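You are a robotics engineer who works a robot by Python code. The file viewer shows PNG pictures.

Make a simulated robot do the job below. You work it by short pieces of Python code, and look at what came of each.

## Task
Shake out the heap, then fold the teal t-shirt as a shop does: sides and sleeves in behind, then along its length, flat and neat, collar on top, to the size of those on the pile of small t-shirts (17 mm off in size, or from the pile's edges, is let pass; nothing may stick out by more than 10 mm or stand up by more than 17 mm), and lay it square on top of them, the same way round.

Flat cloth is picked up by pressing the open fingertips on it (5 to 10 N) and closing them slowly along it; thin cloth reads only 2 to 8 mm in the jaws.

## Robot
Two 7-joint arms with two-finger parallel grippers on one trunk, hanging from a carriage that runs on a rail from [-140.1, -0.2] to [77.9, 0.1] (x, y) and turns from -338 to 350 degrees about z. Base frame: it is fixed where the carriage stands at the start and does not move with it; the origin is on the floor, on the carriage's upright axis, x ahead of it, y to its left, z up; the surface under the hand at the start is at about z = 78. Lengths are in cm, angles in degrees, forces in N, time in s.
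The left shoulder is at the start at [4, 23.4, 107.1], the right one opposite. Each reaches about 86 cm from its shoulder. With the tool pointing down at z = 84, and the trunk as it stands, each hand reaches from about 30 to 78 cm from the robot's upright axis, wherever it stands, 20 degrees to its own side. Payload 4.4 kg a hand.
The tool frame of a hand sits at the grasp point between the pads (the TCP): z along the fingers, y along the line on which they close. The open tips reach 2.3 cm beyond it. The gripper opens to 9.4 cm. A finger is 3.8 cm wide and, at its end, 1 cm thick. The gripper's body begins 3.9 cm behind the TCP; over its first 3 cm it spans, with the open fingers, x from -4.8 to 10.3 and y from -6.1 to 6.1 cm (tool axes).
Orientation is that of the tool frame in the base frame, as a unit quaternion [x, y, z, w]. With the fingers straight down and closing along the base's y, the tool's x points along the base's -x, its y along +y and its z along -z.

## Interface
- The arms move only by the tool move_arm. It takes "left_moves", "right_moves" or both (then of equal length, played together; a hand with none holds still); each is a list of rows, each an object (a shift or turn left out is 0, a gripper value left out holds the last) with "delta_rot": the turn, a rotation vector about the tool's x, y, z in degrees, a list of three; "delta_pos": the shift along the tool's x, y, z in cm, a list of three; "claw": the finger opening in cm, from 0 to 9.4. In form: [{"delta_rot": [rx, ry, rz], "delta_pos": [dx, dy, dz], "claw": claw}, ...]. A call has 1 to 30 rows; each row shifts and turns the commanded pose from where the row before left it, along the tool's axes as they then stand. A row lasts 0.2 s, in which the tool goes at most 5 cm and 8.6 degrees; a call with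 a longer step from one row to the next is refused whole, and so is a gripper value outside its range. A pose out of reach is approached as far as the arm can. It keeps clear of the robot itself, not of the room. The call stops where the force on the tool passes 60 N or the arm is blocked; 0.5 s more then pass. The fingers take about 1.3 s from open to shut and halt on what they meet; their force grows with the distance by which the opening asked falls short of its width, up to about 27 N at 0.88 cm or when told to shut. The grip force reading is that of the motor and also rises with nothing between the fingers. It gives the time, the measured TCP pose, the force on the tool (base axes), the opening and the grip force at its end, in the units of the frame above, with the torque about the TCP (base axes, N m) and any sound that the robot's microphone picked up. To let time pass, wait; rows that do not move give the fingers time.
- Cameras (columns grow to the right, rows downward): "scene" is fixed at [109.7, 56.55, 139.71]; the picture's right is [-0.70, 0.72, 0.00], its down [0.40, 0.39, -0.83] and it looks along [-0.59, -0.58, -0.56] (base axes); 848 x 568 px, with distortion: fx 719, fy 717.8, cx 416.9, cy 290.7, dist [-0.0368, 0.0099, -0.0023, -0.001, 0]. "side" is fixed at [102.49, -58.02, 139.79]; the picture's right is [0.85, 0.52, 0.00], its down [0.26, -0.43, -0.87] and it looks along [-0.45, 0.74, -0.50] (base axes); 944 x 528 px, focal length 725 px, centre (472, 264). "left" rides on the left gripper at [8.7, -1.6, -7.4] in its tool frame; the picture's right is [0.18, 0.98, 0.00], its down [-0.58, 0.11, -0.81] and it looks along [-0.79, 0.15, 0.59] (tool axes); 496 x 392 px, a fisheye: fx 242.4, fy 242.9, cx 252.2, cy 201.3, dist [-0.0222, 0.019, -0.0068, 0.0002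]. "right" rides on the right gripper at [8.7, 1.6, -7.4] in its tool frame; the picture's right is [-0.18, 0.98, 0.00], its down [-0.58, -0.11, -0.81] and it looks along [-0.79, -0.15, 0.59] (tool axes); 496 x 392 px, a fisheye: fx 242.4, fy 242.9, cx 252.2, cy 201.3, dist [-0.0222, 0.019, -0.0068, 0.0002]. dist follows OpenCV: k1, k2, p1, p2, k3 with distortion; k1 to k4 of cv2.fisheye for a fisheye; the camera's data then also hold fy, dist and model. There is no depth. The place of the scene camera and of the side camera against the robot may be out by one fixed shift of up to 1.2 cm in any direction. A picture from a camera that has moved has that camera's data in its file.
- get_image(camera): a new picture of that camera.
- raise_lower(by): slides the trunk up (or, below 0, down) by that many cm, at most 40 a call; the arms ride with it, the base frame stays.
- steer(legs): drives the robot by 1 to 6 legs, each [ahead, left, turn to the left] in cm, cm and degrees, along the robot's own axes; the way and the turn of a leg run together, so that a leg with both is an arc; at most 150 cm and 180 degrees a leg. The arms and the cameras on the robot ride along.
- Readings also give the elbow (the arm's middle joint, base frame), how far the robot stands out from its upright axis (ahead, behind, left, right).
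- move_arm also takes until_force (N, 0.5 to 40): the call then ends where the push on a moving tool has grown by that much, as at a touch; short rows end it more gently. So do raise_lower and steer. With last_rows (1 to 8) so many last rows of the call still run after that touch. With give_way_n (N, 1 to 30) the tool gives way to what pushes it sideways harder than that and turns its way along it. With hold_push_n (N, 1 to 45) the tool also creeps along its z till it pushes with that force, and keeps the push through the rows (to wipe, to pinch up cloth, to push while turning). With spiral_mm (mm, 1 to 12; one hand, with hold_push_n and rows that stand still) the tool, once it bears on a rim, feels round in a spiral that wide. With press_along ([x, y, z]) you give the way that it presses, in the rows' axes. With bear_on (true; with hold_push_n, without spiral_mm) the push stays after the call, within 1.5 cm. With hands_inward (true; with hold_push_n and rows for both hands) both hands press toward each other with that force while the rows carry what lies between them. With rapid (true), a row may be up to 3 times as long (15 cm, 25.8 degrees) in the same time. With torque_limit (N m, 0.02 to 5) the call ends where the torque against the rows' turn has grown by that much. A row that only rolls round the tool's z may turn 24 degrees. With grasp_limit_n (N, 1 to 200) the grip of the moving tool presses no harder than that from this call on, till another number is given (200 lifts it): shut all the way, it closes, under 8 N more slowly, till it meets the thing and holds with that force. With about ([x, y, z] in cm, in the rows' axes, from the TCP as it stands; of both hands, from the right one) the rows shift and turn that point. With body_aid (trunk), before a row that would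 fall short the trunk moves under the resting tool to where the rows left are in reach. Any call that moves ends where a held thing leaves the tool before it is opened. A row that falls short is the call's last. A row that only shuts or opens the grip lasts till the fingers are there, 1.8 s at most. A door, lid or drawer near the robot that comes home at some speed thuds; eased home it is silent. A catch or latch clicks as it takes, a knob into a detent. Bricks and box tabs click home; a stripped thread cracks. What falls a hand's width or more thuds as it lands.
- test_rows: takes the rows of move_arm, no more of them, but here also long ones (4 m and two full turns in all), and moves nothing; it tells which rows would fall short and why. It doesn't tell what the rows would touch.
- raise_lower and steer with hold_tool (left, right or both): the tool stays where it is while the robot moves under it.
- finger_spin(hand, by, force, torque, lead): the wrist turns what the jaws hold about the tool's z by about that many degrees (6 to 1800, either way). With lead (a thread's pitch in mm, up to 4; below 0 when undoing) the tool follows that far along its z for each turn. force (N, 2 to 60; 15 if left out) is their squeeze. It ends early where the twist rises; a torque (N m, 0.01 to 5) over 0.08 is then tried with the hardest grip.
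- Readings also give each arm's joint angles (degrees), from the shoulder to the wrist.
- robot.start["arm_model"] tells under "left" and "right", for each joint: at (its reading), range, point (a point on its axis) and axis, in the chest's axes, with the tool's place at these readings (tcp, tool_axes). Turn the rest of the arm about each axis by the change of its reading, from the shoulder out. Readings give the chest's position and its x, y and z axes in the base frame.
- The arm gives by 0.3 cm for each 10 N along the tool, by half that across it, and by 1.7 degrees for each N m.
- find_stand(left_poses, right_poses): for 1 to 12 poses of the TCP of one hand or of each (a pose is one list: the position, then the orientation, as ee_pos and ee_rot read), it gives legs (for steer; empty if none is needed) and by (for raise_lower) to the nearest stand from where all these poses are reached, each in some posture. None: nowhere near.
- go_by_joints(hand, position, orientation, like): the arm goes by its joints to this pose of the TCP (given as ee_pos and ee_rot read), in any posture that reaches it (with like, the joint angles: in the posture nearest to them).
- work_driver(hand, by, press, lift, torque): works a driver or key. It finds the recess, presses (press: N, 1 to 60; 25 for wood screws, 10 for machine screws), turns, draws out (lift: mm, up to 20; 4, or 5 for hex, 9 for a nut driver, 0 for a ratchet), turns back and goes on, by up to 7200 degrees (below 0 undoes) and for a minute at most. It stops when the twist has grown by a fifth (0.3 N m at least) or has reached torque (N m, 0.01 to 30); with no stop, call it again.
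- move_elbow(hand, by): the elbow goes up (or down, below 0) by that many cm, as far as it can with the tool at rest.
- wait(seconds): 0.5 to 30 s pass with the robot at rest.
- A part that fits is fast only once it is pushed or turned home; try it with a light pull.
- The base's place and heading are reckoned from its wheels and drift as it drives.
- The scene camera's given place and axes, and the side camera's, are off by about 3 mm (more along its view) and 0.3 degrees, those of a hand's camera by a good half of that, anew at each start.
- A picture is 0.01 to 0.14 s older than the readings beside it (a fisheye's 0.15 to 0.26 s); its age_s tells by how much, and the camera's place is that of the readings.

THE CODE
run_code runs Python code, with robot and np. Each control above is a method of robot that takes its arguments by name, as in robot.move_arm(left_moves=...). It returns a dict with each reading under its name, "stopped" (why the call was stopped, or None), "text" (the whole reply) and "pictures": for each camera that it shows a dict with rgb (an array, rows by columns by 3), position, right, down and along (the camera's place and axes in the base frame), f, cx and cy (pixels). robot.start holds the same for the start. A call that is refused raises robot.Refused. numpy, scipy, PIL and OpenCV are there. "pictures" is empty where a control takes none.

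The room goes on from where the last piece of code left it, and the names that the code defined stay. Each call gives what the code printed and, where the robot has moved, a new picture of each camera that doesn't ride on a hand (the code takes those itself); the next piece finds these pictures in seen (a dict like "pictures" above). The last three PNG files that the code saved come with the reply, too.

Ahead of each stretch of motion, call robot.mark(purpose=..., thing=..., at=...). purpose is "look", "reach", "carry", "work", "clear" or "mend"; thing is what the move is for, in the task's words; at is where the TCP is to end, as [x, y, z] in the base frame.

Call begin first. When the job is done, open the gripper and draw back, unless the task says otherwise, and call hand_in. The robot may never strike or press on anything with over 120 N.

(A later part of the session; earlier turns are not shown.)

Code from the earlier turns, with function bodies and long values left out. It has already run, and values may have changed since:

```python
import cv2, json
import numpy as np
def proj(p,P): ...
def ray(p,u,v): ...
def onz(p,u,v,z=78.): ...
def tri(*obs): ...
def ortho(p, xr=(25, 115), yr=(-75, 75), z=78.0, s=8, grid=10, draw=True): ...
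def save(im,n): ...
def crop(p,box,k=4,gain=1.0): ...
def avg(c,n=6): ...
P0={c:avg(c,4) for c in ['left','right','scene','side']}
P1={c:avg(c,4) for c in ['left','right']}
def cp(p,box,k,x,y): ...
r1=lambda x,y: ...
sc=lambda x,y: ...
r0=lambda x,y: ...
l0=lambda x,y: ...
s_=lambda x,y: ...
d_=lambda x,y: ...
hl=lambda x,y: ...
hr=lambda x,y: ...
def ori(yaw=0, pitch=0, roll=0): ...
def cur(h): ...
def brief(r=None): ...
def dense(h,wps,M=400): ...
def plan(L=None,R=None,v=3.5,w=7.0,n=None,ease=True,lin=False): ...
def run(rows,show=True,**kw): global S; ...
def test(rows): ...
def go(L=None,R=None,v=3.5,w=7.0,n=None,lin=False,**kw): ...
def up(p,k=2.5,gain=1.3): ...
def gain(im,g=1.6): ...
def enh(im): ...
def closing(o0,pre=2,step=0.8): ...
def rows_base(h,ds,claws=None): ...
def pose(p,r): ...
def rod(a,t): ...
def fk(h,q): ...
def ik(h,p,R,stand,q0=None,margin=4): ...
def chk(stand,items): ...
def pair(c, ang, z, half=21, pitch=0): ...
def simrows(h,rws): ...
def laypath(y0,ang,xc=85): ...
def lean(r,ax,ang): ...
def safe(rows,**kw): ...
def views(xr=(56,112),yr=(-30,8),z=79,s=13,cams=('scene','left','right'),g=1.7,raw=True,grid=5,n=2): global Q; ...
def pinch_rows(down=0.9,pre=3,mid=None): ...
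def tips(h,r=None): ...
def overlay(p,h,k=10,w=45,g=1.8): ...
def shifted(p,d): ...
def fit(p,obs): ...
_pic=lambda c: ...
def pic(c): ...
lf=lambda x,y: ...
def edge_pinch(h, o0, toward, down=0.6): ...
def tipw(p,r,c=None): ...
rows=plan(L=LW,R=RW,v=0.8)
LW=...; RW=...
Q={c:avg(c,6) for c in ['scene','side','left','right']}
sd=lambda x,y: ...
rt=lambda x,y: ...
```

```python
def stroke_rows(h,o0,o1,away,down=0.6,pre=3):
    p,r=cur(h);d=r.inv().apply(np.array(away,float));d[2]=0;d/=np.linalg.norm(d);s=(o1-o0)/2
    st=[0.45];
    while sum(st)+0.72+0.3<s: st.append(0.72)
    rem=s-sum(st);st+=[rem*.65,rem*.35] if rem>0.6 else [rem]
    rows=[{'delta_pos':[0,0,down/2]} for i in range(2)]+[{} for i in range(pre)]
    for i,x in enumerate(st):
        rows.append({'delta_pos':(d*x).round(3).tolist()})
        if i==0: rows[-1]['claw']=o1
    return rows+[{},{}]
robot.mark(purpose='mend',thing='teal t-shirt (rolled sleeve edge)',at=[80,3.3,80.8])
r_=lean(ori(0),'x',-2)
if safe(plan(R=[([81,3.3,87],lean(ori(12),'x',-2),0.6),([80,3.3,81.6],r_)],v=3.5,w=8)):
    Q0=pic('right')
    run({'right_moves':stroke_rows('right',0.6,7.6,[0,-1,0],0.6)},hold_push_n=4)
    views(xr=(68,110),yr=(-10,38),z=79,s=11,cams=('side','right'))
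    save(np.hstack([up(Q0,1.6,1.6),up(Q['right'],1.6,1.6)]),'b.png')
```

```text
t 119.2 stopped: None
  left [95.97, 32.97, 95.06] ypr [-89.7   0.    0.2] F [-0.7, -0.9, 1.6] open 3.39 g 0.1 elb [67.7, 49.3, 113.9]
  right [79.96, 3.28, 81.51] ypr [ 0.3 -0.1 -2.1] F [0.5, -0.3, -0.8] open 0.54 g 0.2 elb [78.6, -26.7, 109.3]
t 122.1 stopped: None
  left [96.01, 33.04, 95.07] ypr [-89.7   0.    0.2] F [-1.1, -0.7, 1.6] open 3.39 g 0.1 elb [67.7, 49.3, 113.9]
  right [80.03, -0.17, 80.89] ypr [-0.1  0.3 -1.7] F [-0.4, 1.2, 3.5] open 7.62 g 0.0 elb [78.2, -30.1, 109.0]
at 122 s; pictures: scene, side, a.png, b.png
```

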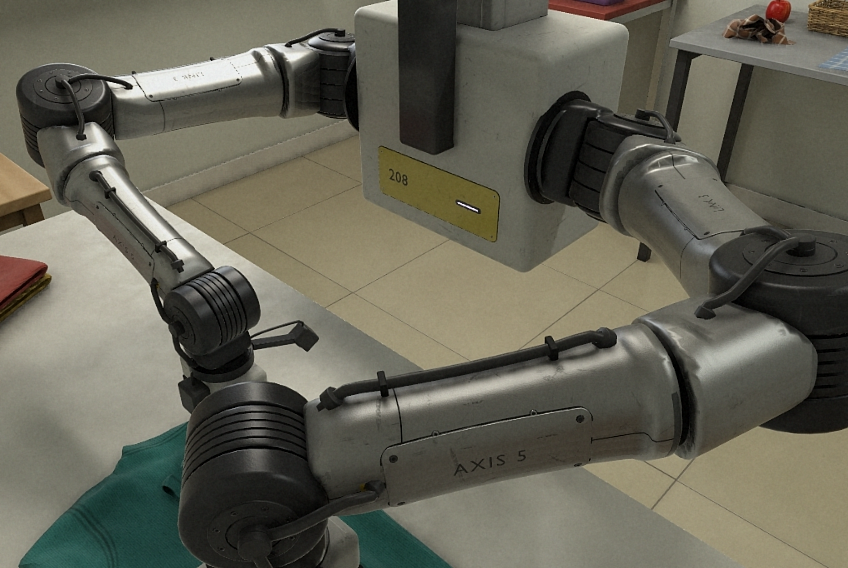

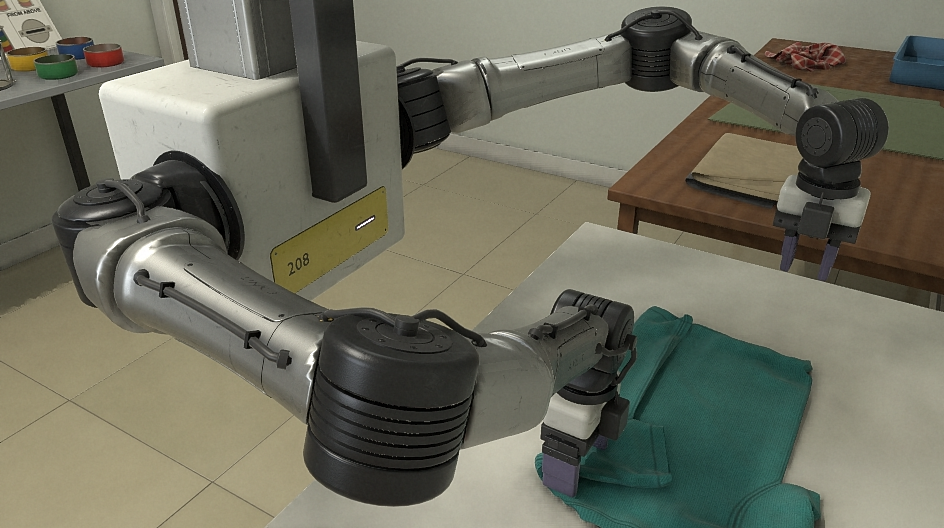

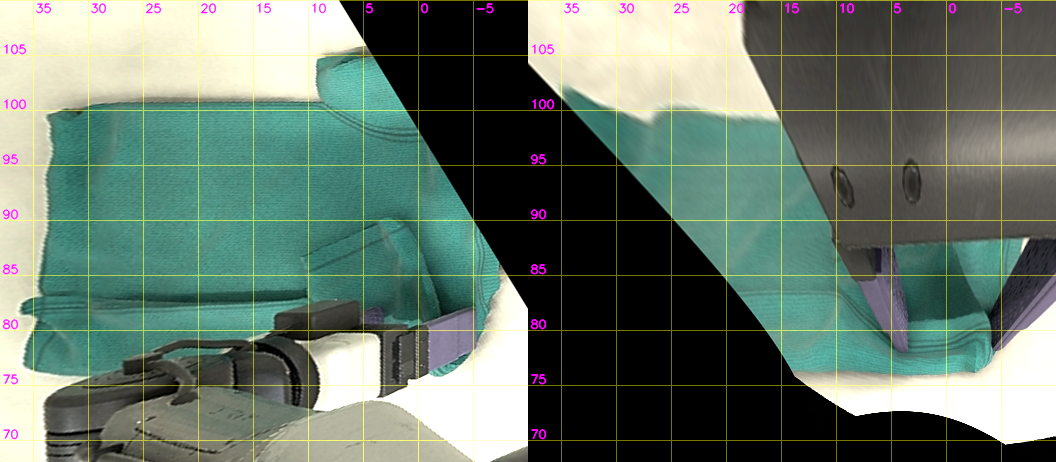

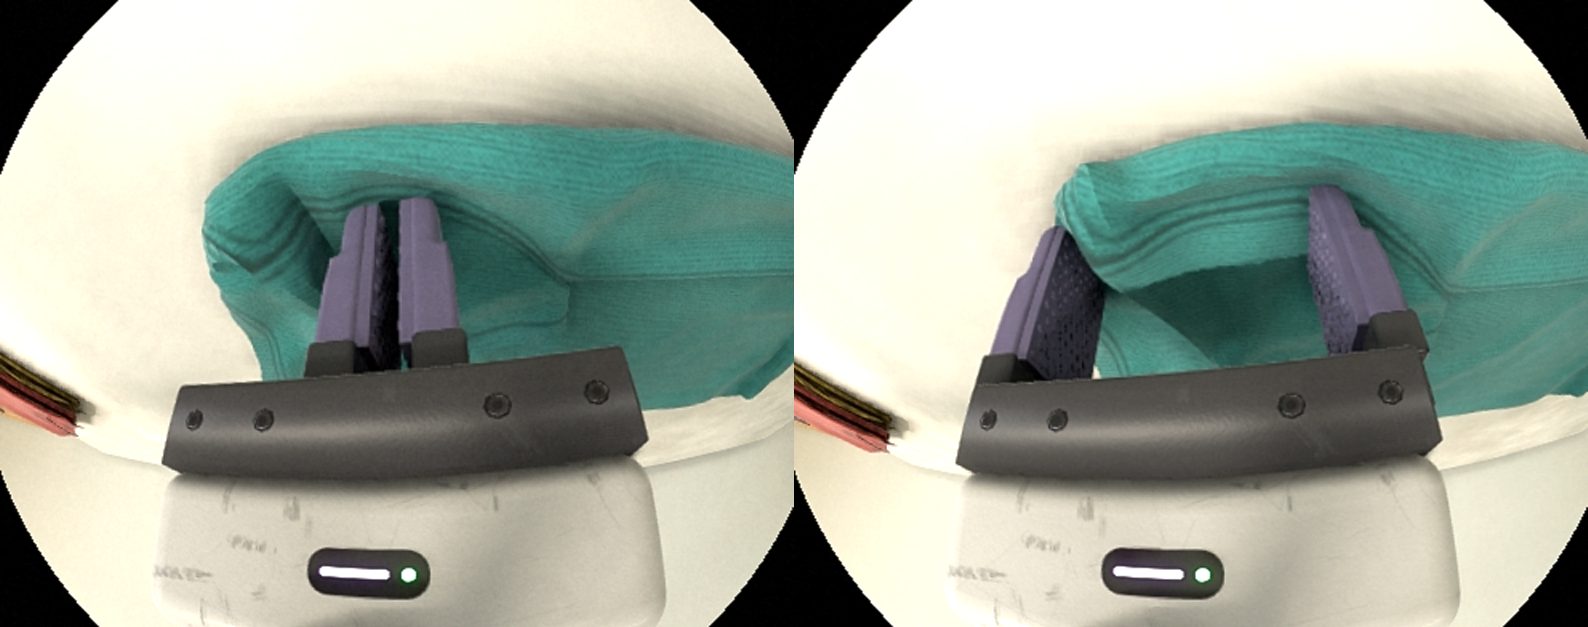

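```python
robot.mark(purpose='reach',thing='teal t-shirt (far side and sleeve)',at=[102,-1,92])
if safe(plan(R=[([80.3,-0.5,86],ori(0)),([102,-2,93],ori(85),3.4)],v=3.5,w=8)):
    views(xr=(68,110),yr=(-10,38),z=79,s=11,cams=('side','left','right'),n=4)
    save(crop(Q['side'],(520,290,830,528),4.2,1.9),'c.png')
```

```text
t 125.4 stopped: None
  left [95.98, 33.0, 95.05] ypr [-89.7   0.    0.2] F [0.0, 0.3, 1.6] open 3.39 g 0.0 elb [67.7, 49.3, 113.9]
  right [101.9, -1.9, 92.73] ypr [85.5 -0.4  0.1] F [1.0, -0.5, -0.4] open 3.42 g 0.1 elb [78.6, -24.7, 110.5]
at 125 s; pictures: scene, side, b.png, a.png, c.png
```

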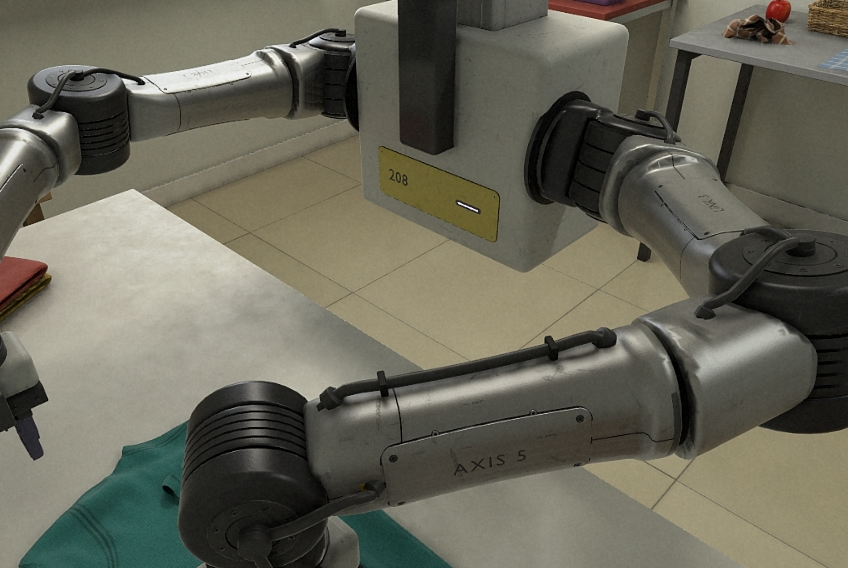

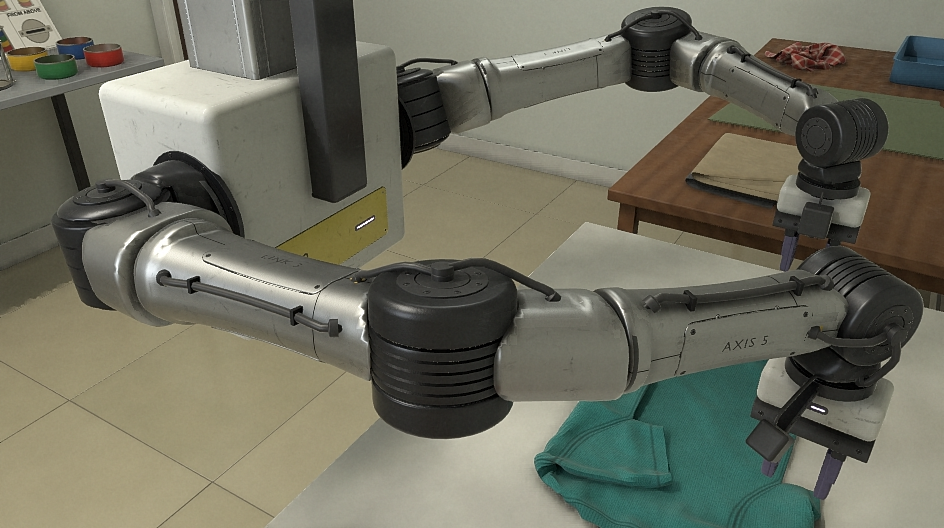

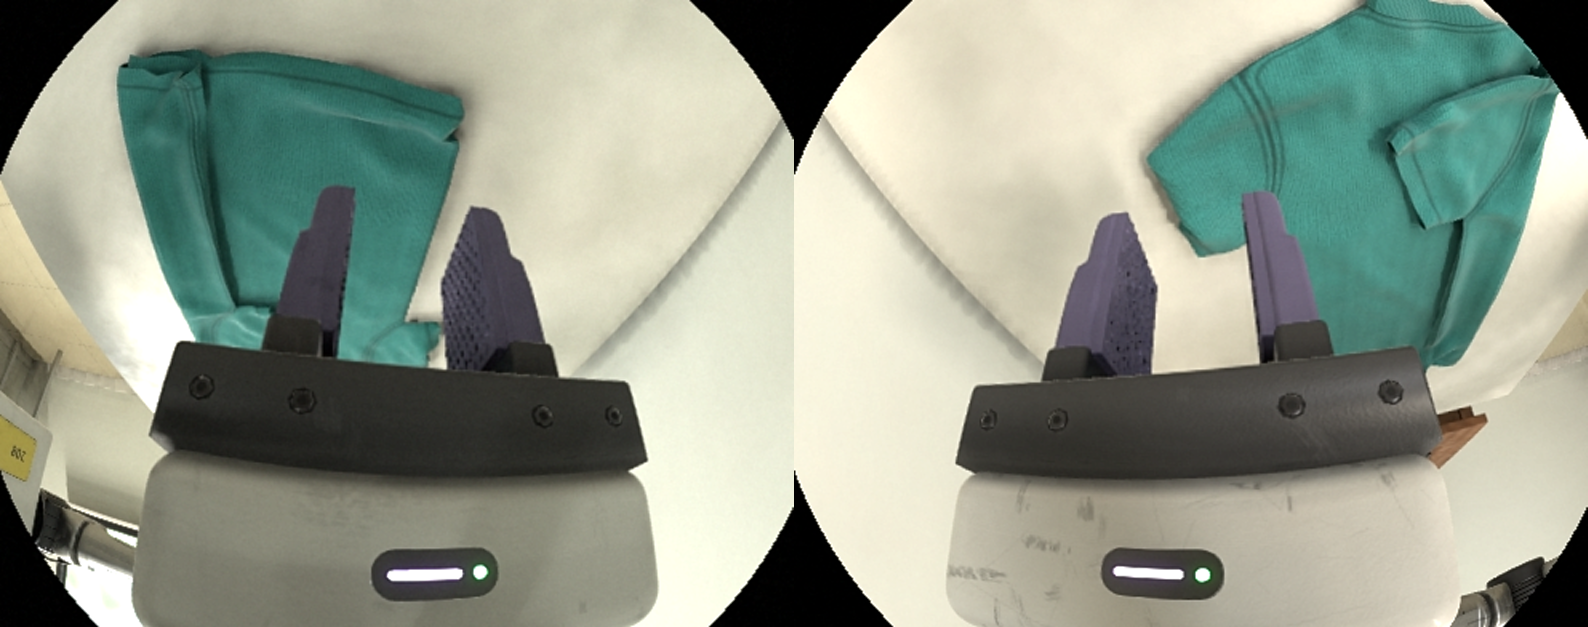

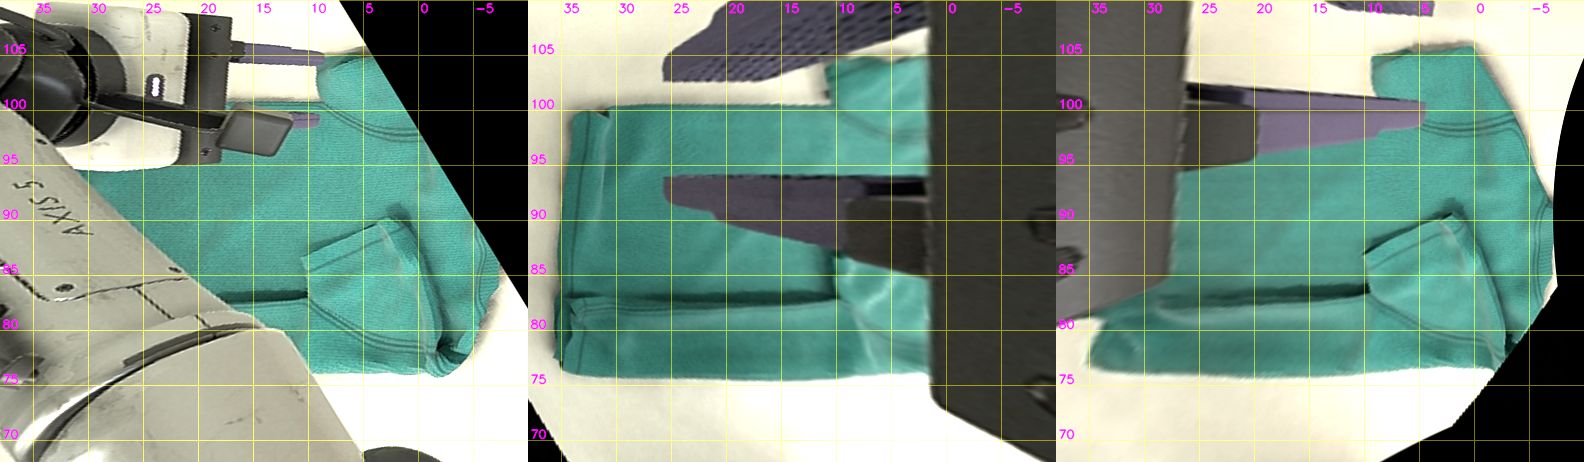

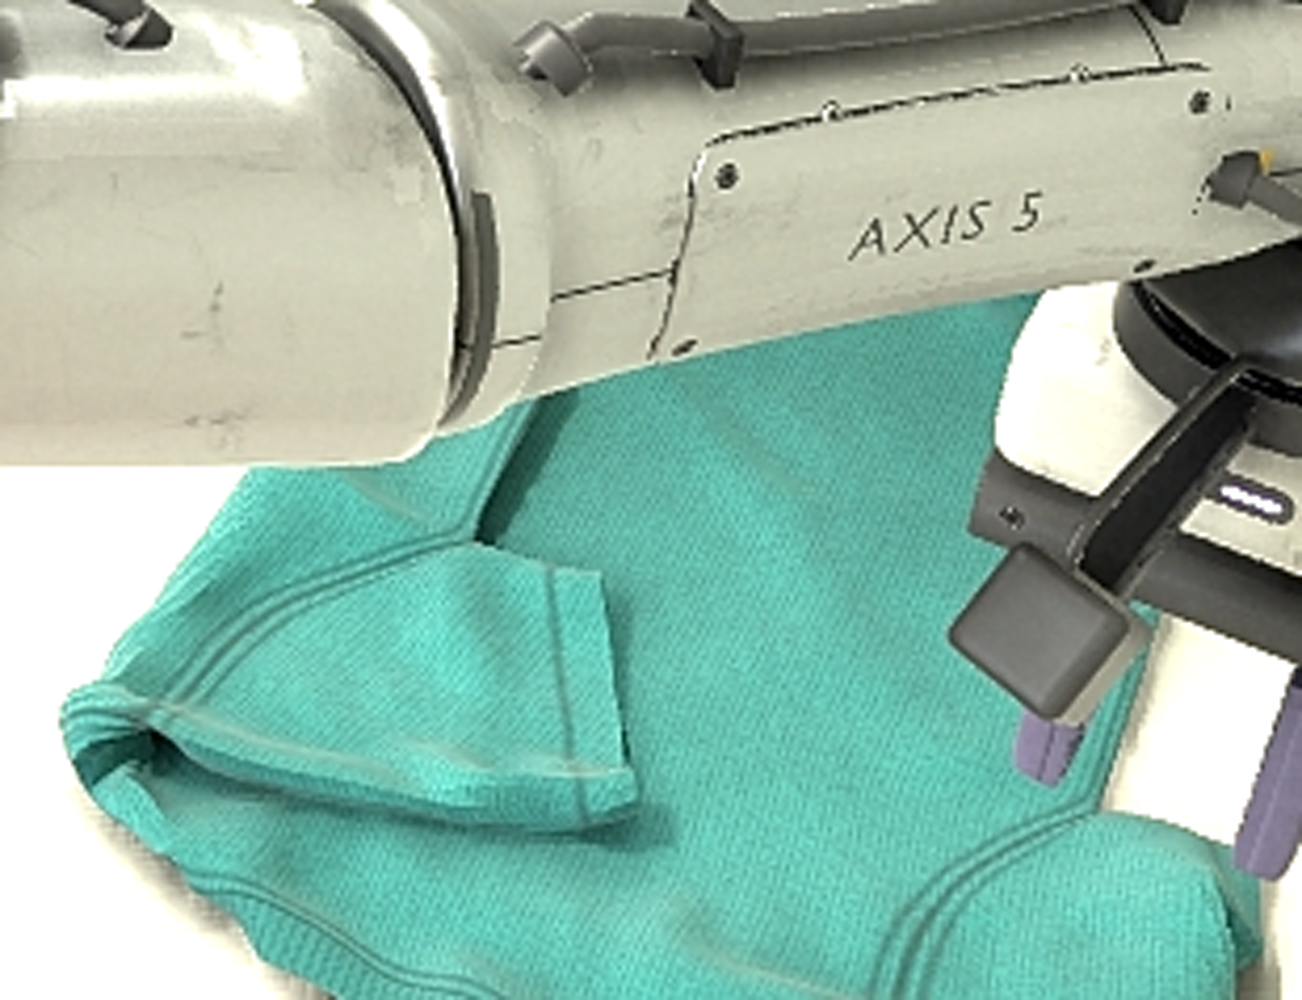

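```python
def rortho(p,c,ang,hw=14,hl=15,z=80.5,s=24,grid=2):
    # picture up = direction ang
    a=np.array([np.cos(np.radians(ang)),np.sin(np.radians(ang))]);b=np.array([-a[1],a[0]])
    H=int(2*hl*s);W=int(2*hw*s)
    V,U=np.meshgrid(hw-(np.arange(W)+.5)/s,hl-(np.arange(H)+.5)/s)
    XY=np.array(c)+U[...,None]*a+V[...,None]*b
    uv=proj(p,np.dstack([XY,np.full(U.shape,z)])).astype(np.float32)
    im=gain(cv2.remap(np.ascontiguousarray(p['rgb']),uv[...,0],uv[...,1],cv2.INTER_CUBIC),1.4)
    ov=im.copy()
    for u in range(-int(hl//grid)*grid,int(hl)+1,grid): cv2.line(ov,(0,int((hl-u)*s)),(W,int((hl-u)*s)),(0,255,255),1)
    for v in range(-int(hw//grid)*grid,int(hw)+1,grid): cv2.line(ov,(int((hw-v)*s),0),(int((hw-v)*s),H),(0,255,255),1)
    im=cv2.addWeighted(im,.75,ov,.25,0)
    for u in range(-int(hl//grid)*grid,int(hl)+1,grid): cv2.putText(im,str(u),(2,int((hl-u)*s)-2),0,.4,(0,0,255),1,cv2.LINE_AA)
    for v in range(-int(hw//grid)*grid,int(hw)+1,grid): cv2.putText(im,str(v),(int((hw-v)*s)+2,12),0,.4,(0,0,255),1,cv2.LINE_AA)
    return im
PC=(94.6,-52.3);PA=30
save(np.hstack([rortho(P1['right'],PC,PA,z=80.6),rortho(P0['left'],PC,PA,z=80.6)]),'a.png')
```

```text
at 125 s; pictures: a.png
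```

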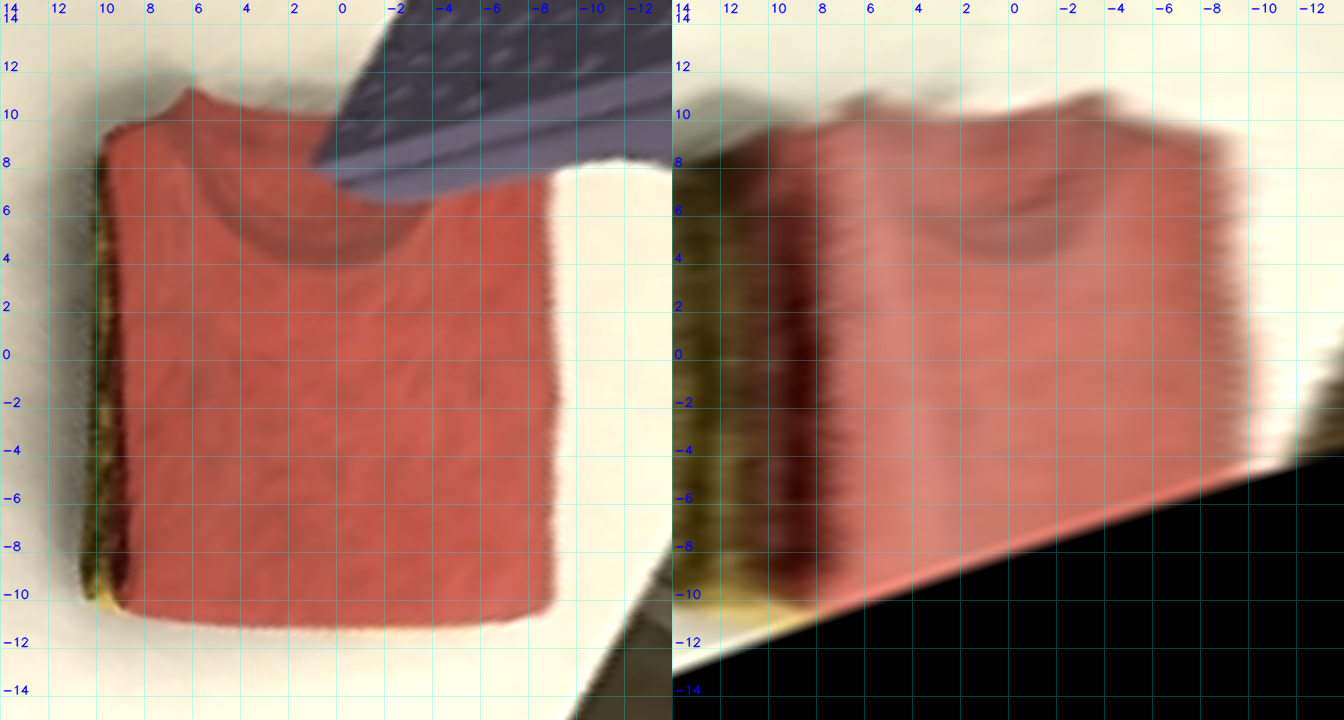

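```python
robot.mark(purpose='reach',thing='teal t-shirt (far side and sleeve)',at=[99.4,31.6,80.6])
rows=plan(L=[([99.4,31.6,85],ori(-90)),([99.4,31.6,81.4],ori(-90))],R=[([104.6,2.2,85],ori(90)),([104.6,2.2,81.6],ori(90))],v=3.5)
if safe(rows): views(xr=(88,112),yr=(-10,38),z=78.8,s=15,cams=('left','right'))
```

```text
t 127.0 stopped: None
  left [99.42, 31.68, 81.34] ypr [-90.2  -0.    0. ] F [0.0, -0.5, 1.4] open 3.39 g 0.1 elb [71.5, 45.8, 107.2]
  right [104.69, 2.23, 81.65] ypr [89.7 -0.   0.2] F [-0.1, 0.1, -1.2] open 3.42 g 0.0 elb [77.8, -15.5, 103.3]
at 127 s; pictures: scene, side, b.png, a.png
```

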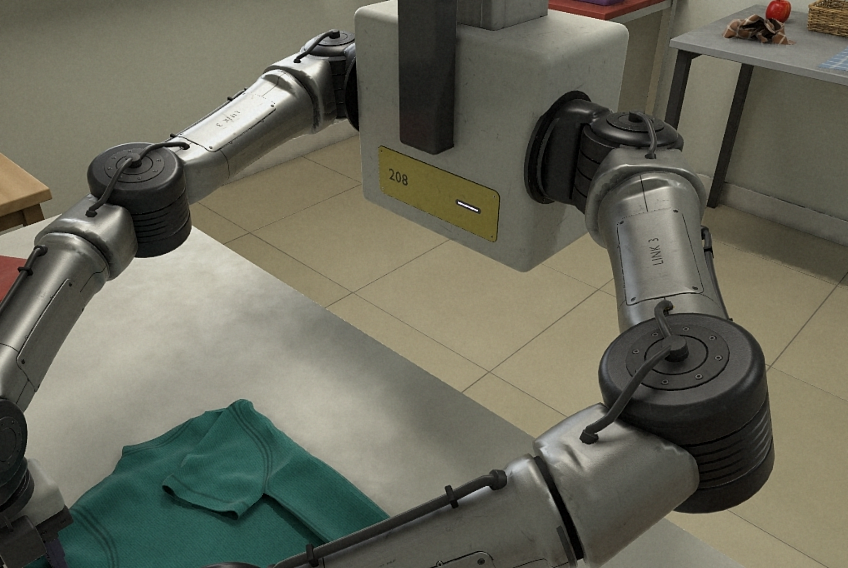

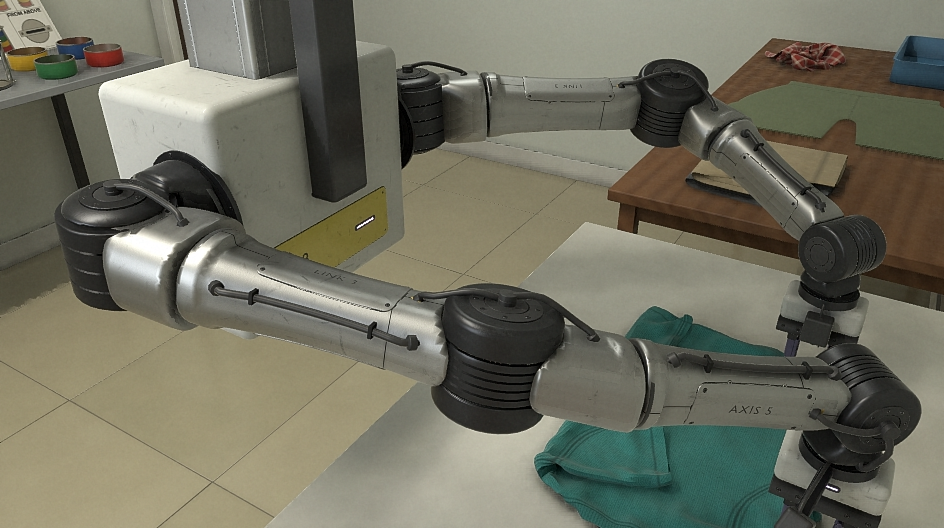

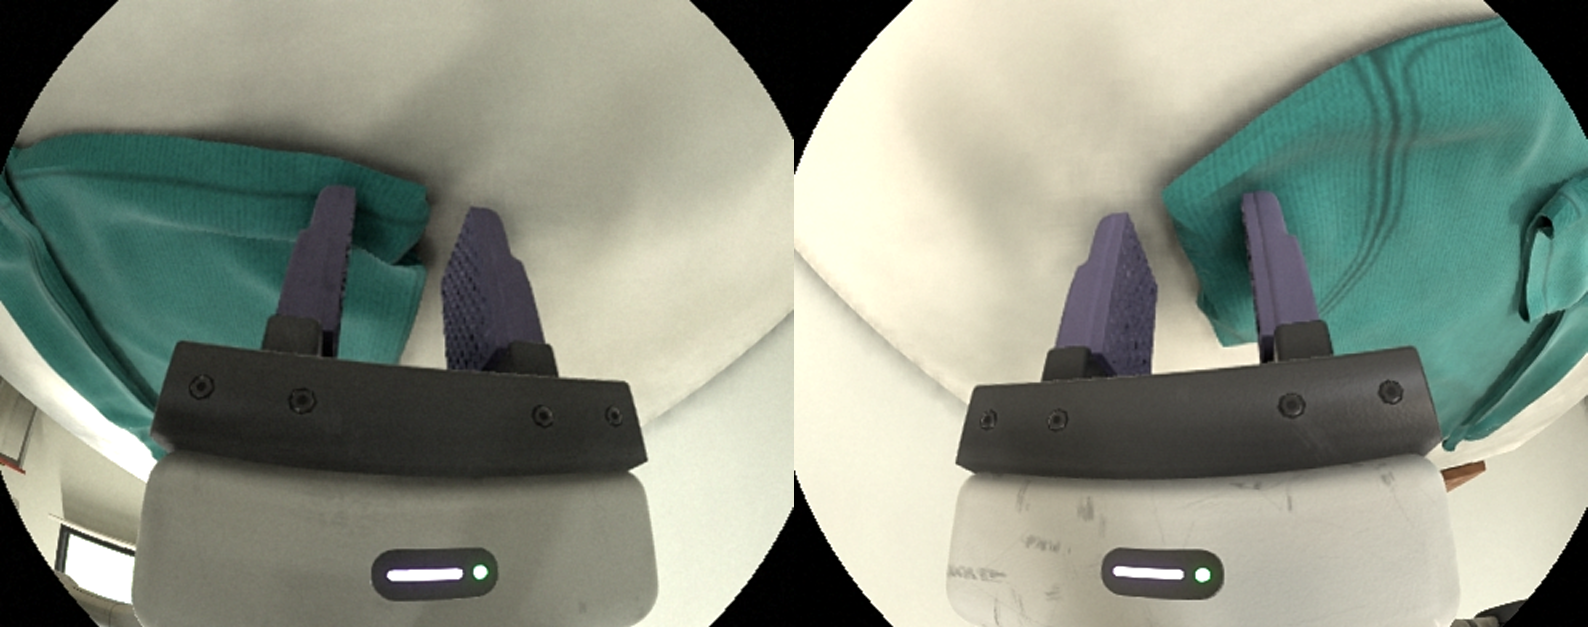

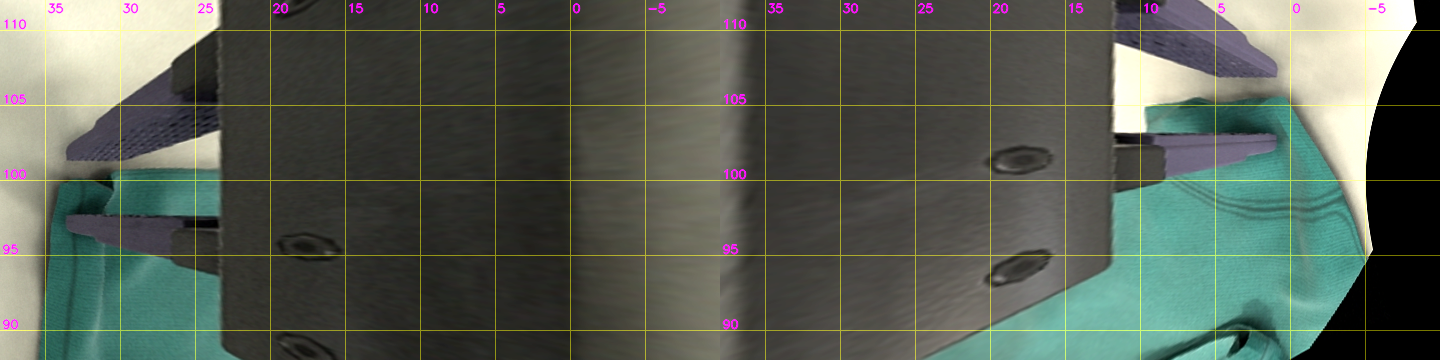

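```python
brief()
views(xr=(68,112),yr=(-10,38),z=78.8,s=11,cams=('scene','side'))
```

```text
t 127.0 stopped: None
  left [99.42, 31.68, 81.34] ypr [-90.2  -0.    0. ] F [0.0, -0.5, 1.4] open 3.39 g 0.1 elb [71.5, 45.8, 107.2]
  right [104.69, 2.23, 81.65] ypr [89.7 -0.   0.2] F [-0.1, 0.1, -1.2] open 3.42 g 0.0 elb [77.8, -15.5, 103.3]
at 127 s; pictures: b.png, a.png
```

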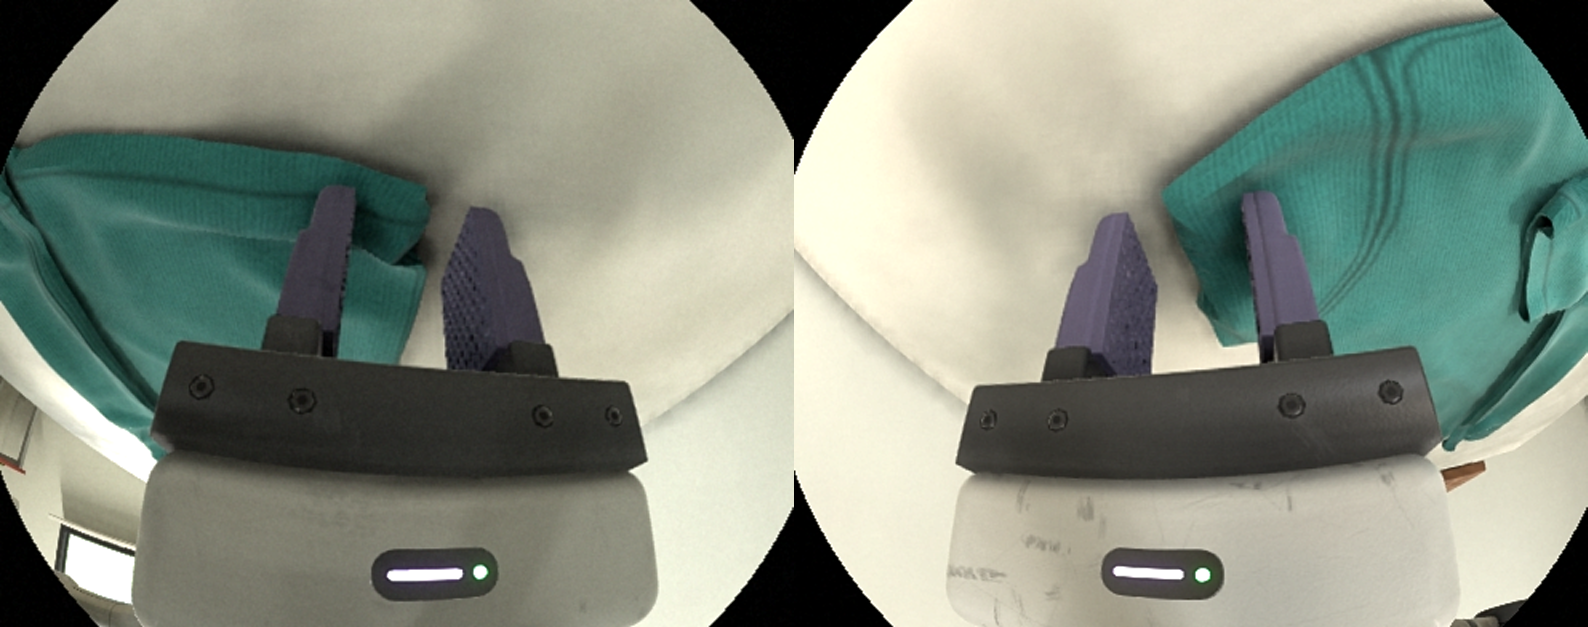

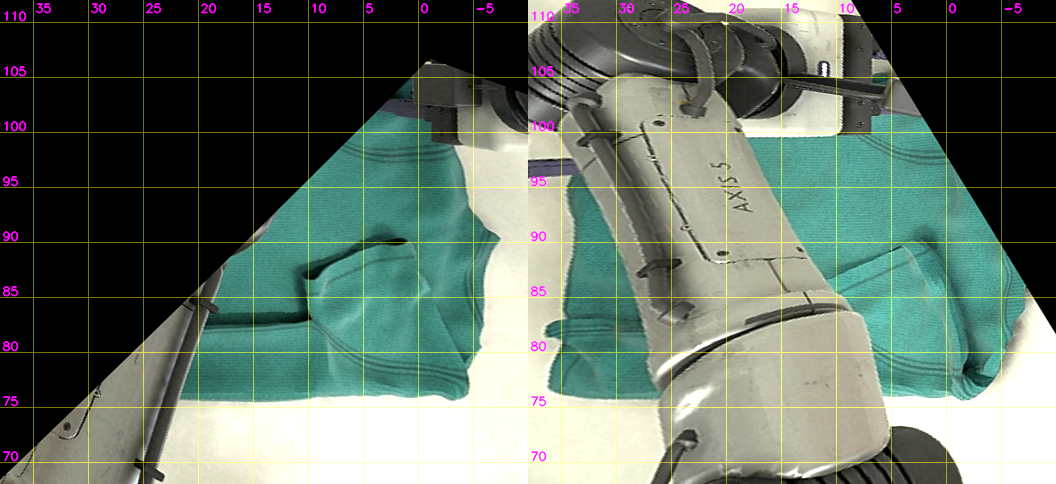

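```python
robot.mark(purpose='reach',thing='teal t-shirt (far side and sleeve)',at=[97.9,31.7,80.6])
run({'left_moves':edge_pinch('left',3.4,[-1,0,0],0.6),'right_moves':edge_pinch('right',3.4,[-1,0,0],0.85)},hold_push_n=6)
views(xr=(68,112),yr=(-10,38),z=78.8,s=11,cams=('scene','side'))
```

```text
t 129.3 stopped: None
  left [98.07, 31.69, 80.61] ypr [-90.1  -0.    0.2] F [0.0, 0.2, 7.7] open 0.27 g 27.2 elb [70.8, 46.8, 107.0]
  right [103.4, 2.24, 80.78] ypr [89.6 -0.2 -0.1] F [1.5, 0.3, 6.1] open 0.39 g 27.6 elb [78.2, -17.8, 103.1]
at 129 s; pictures: scene, side, b.png, a.png
```

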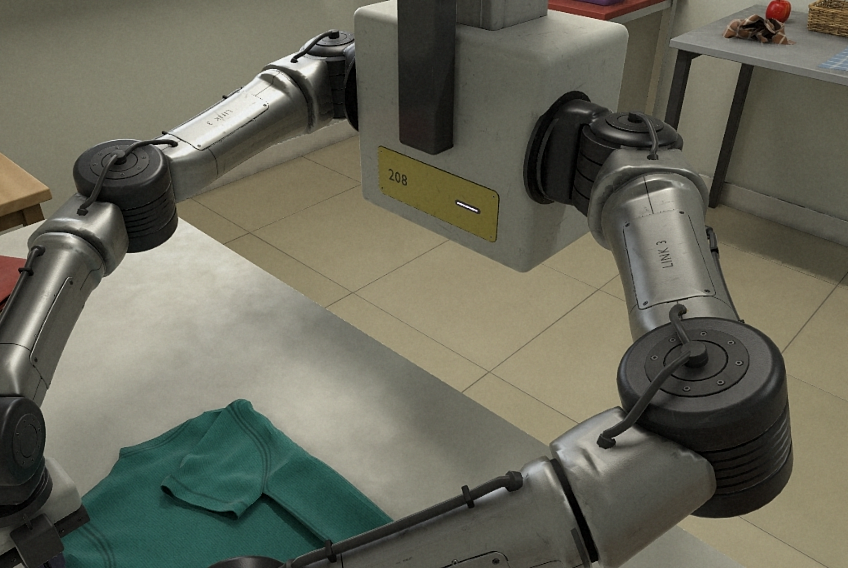

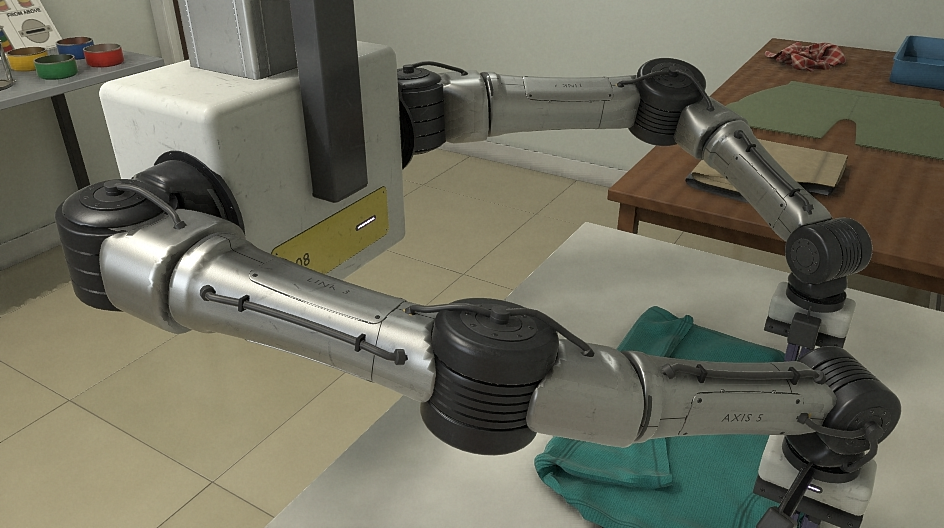

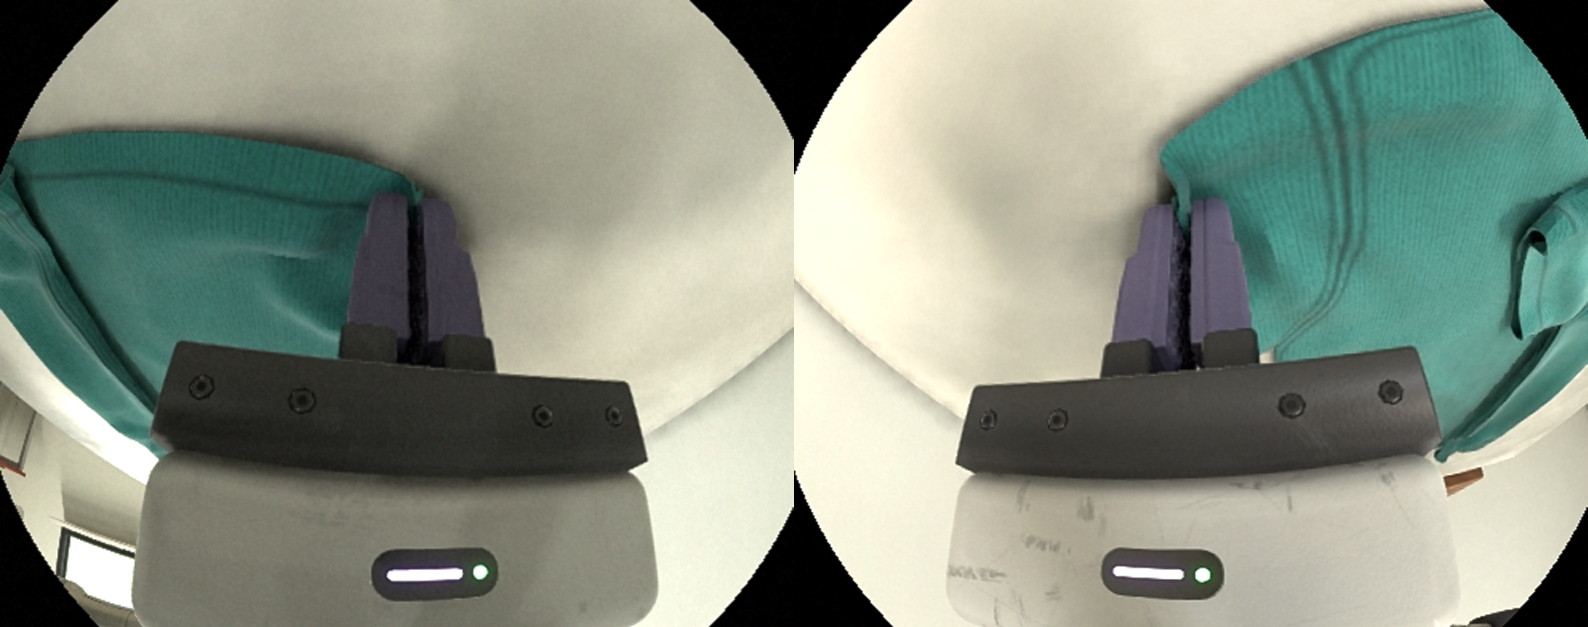

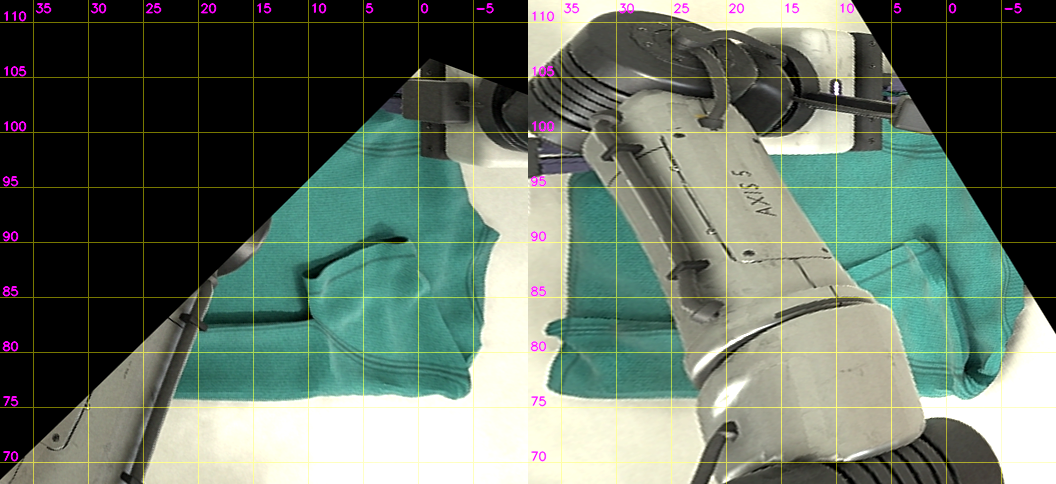

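```python
LW=[tipw([96.9,31.6,81.2],ori(-90)),tipw([93.7,31.5,82.7],lean(ori(-90),'y',-10)),tipw([90.7,31.4,81.7],lean(ori(-90),'y',-22)),tipw([89.2,31.4,79.6],lean(ori(-90),'y',-32))]
RW=[tipw([100.6,2.2,85.0],lean(ori(90),'y',-3)),tipw([93.9,2.1,87.9],lean(ori(90),'y',-12)),tipw([87.5,2.0,85.4],lean(ori(90),'y',-24)),tipw([85.0,2.0,80.6],lean(ori(90),'y',-32))]
robot.mark(purpose='work',thing='teal t-shirt (fold far side and sleeve in)',at=list(map(float,LW[-1][0])))
if safe(plan(L=LW,R=RW,v=2.0,w=5)):
    views(xr=(68,104),yr=(-10,38),z=79,s=11,cams=('side','scene'))
    save(np.hstack([gain(ortho(Q[c],xr=(68,104),yr=(-10,38),z=79,s=15,grid=2),1.7) for c in ('left','right')]),'c.png')
```

```text
t 133.1 stopped: None
  left [87.82, 31.4, 81.4] ypr [-90.   -0.   31.7] F [-1.5, -0.6, 4.0] open 0.27 g 27.5 elb [60.7, 55.7, 106.7]
  right [83.51, 1.9, 82.25] ypr [ 90.1   0.5 -31.8] F [1.0, -1.0, 0.9] open 0.36 g 26.8 elb [78.5, -28.0, 109.1]
at 134 s; pictures: scene, side, b.png, a.png, c.png
```

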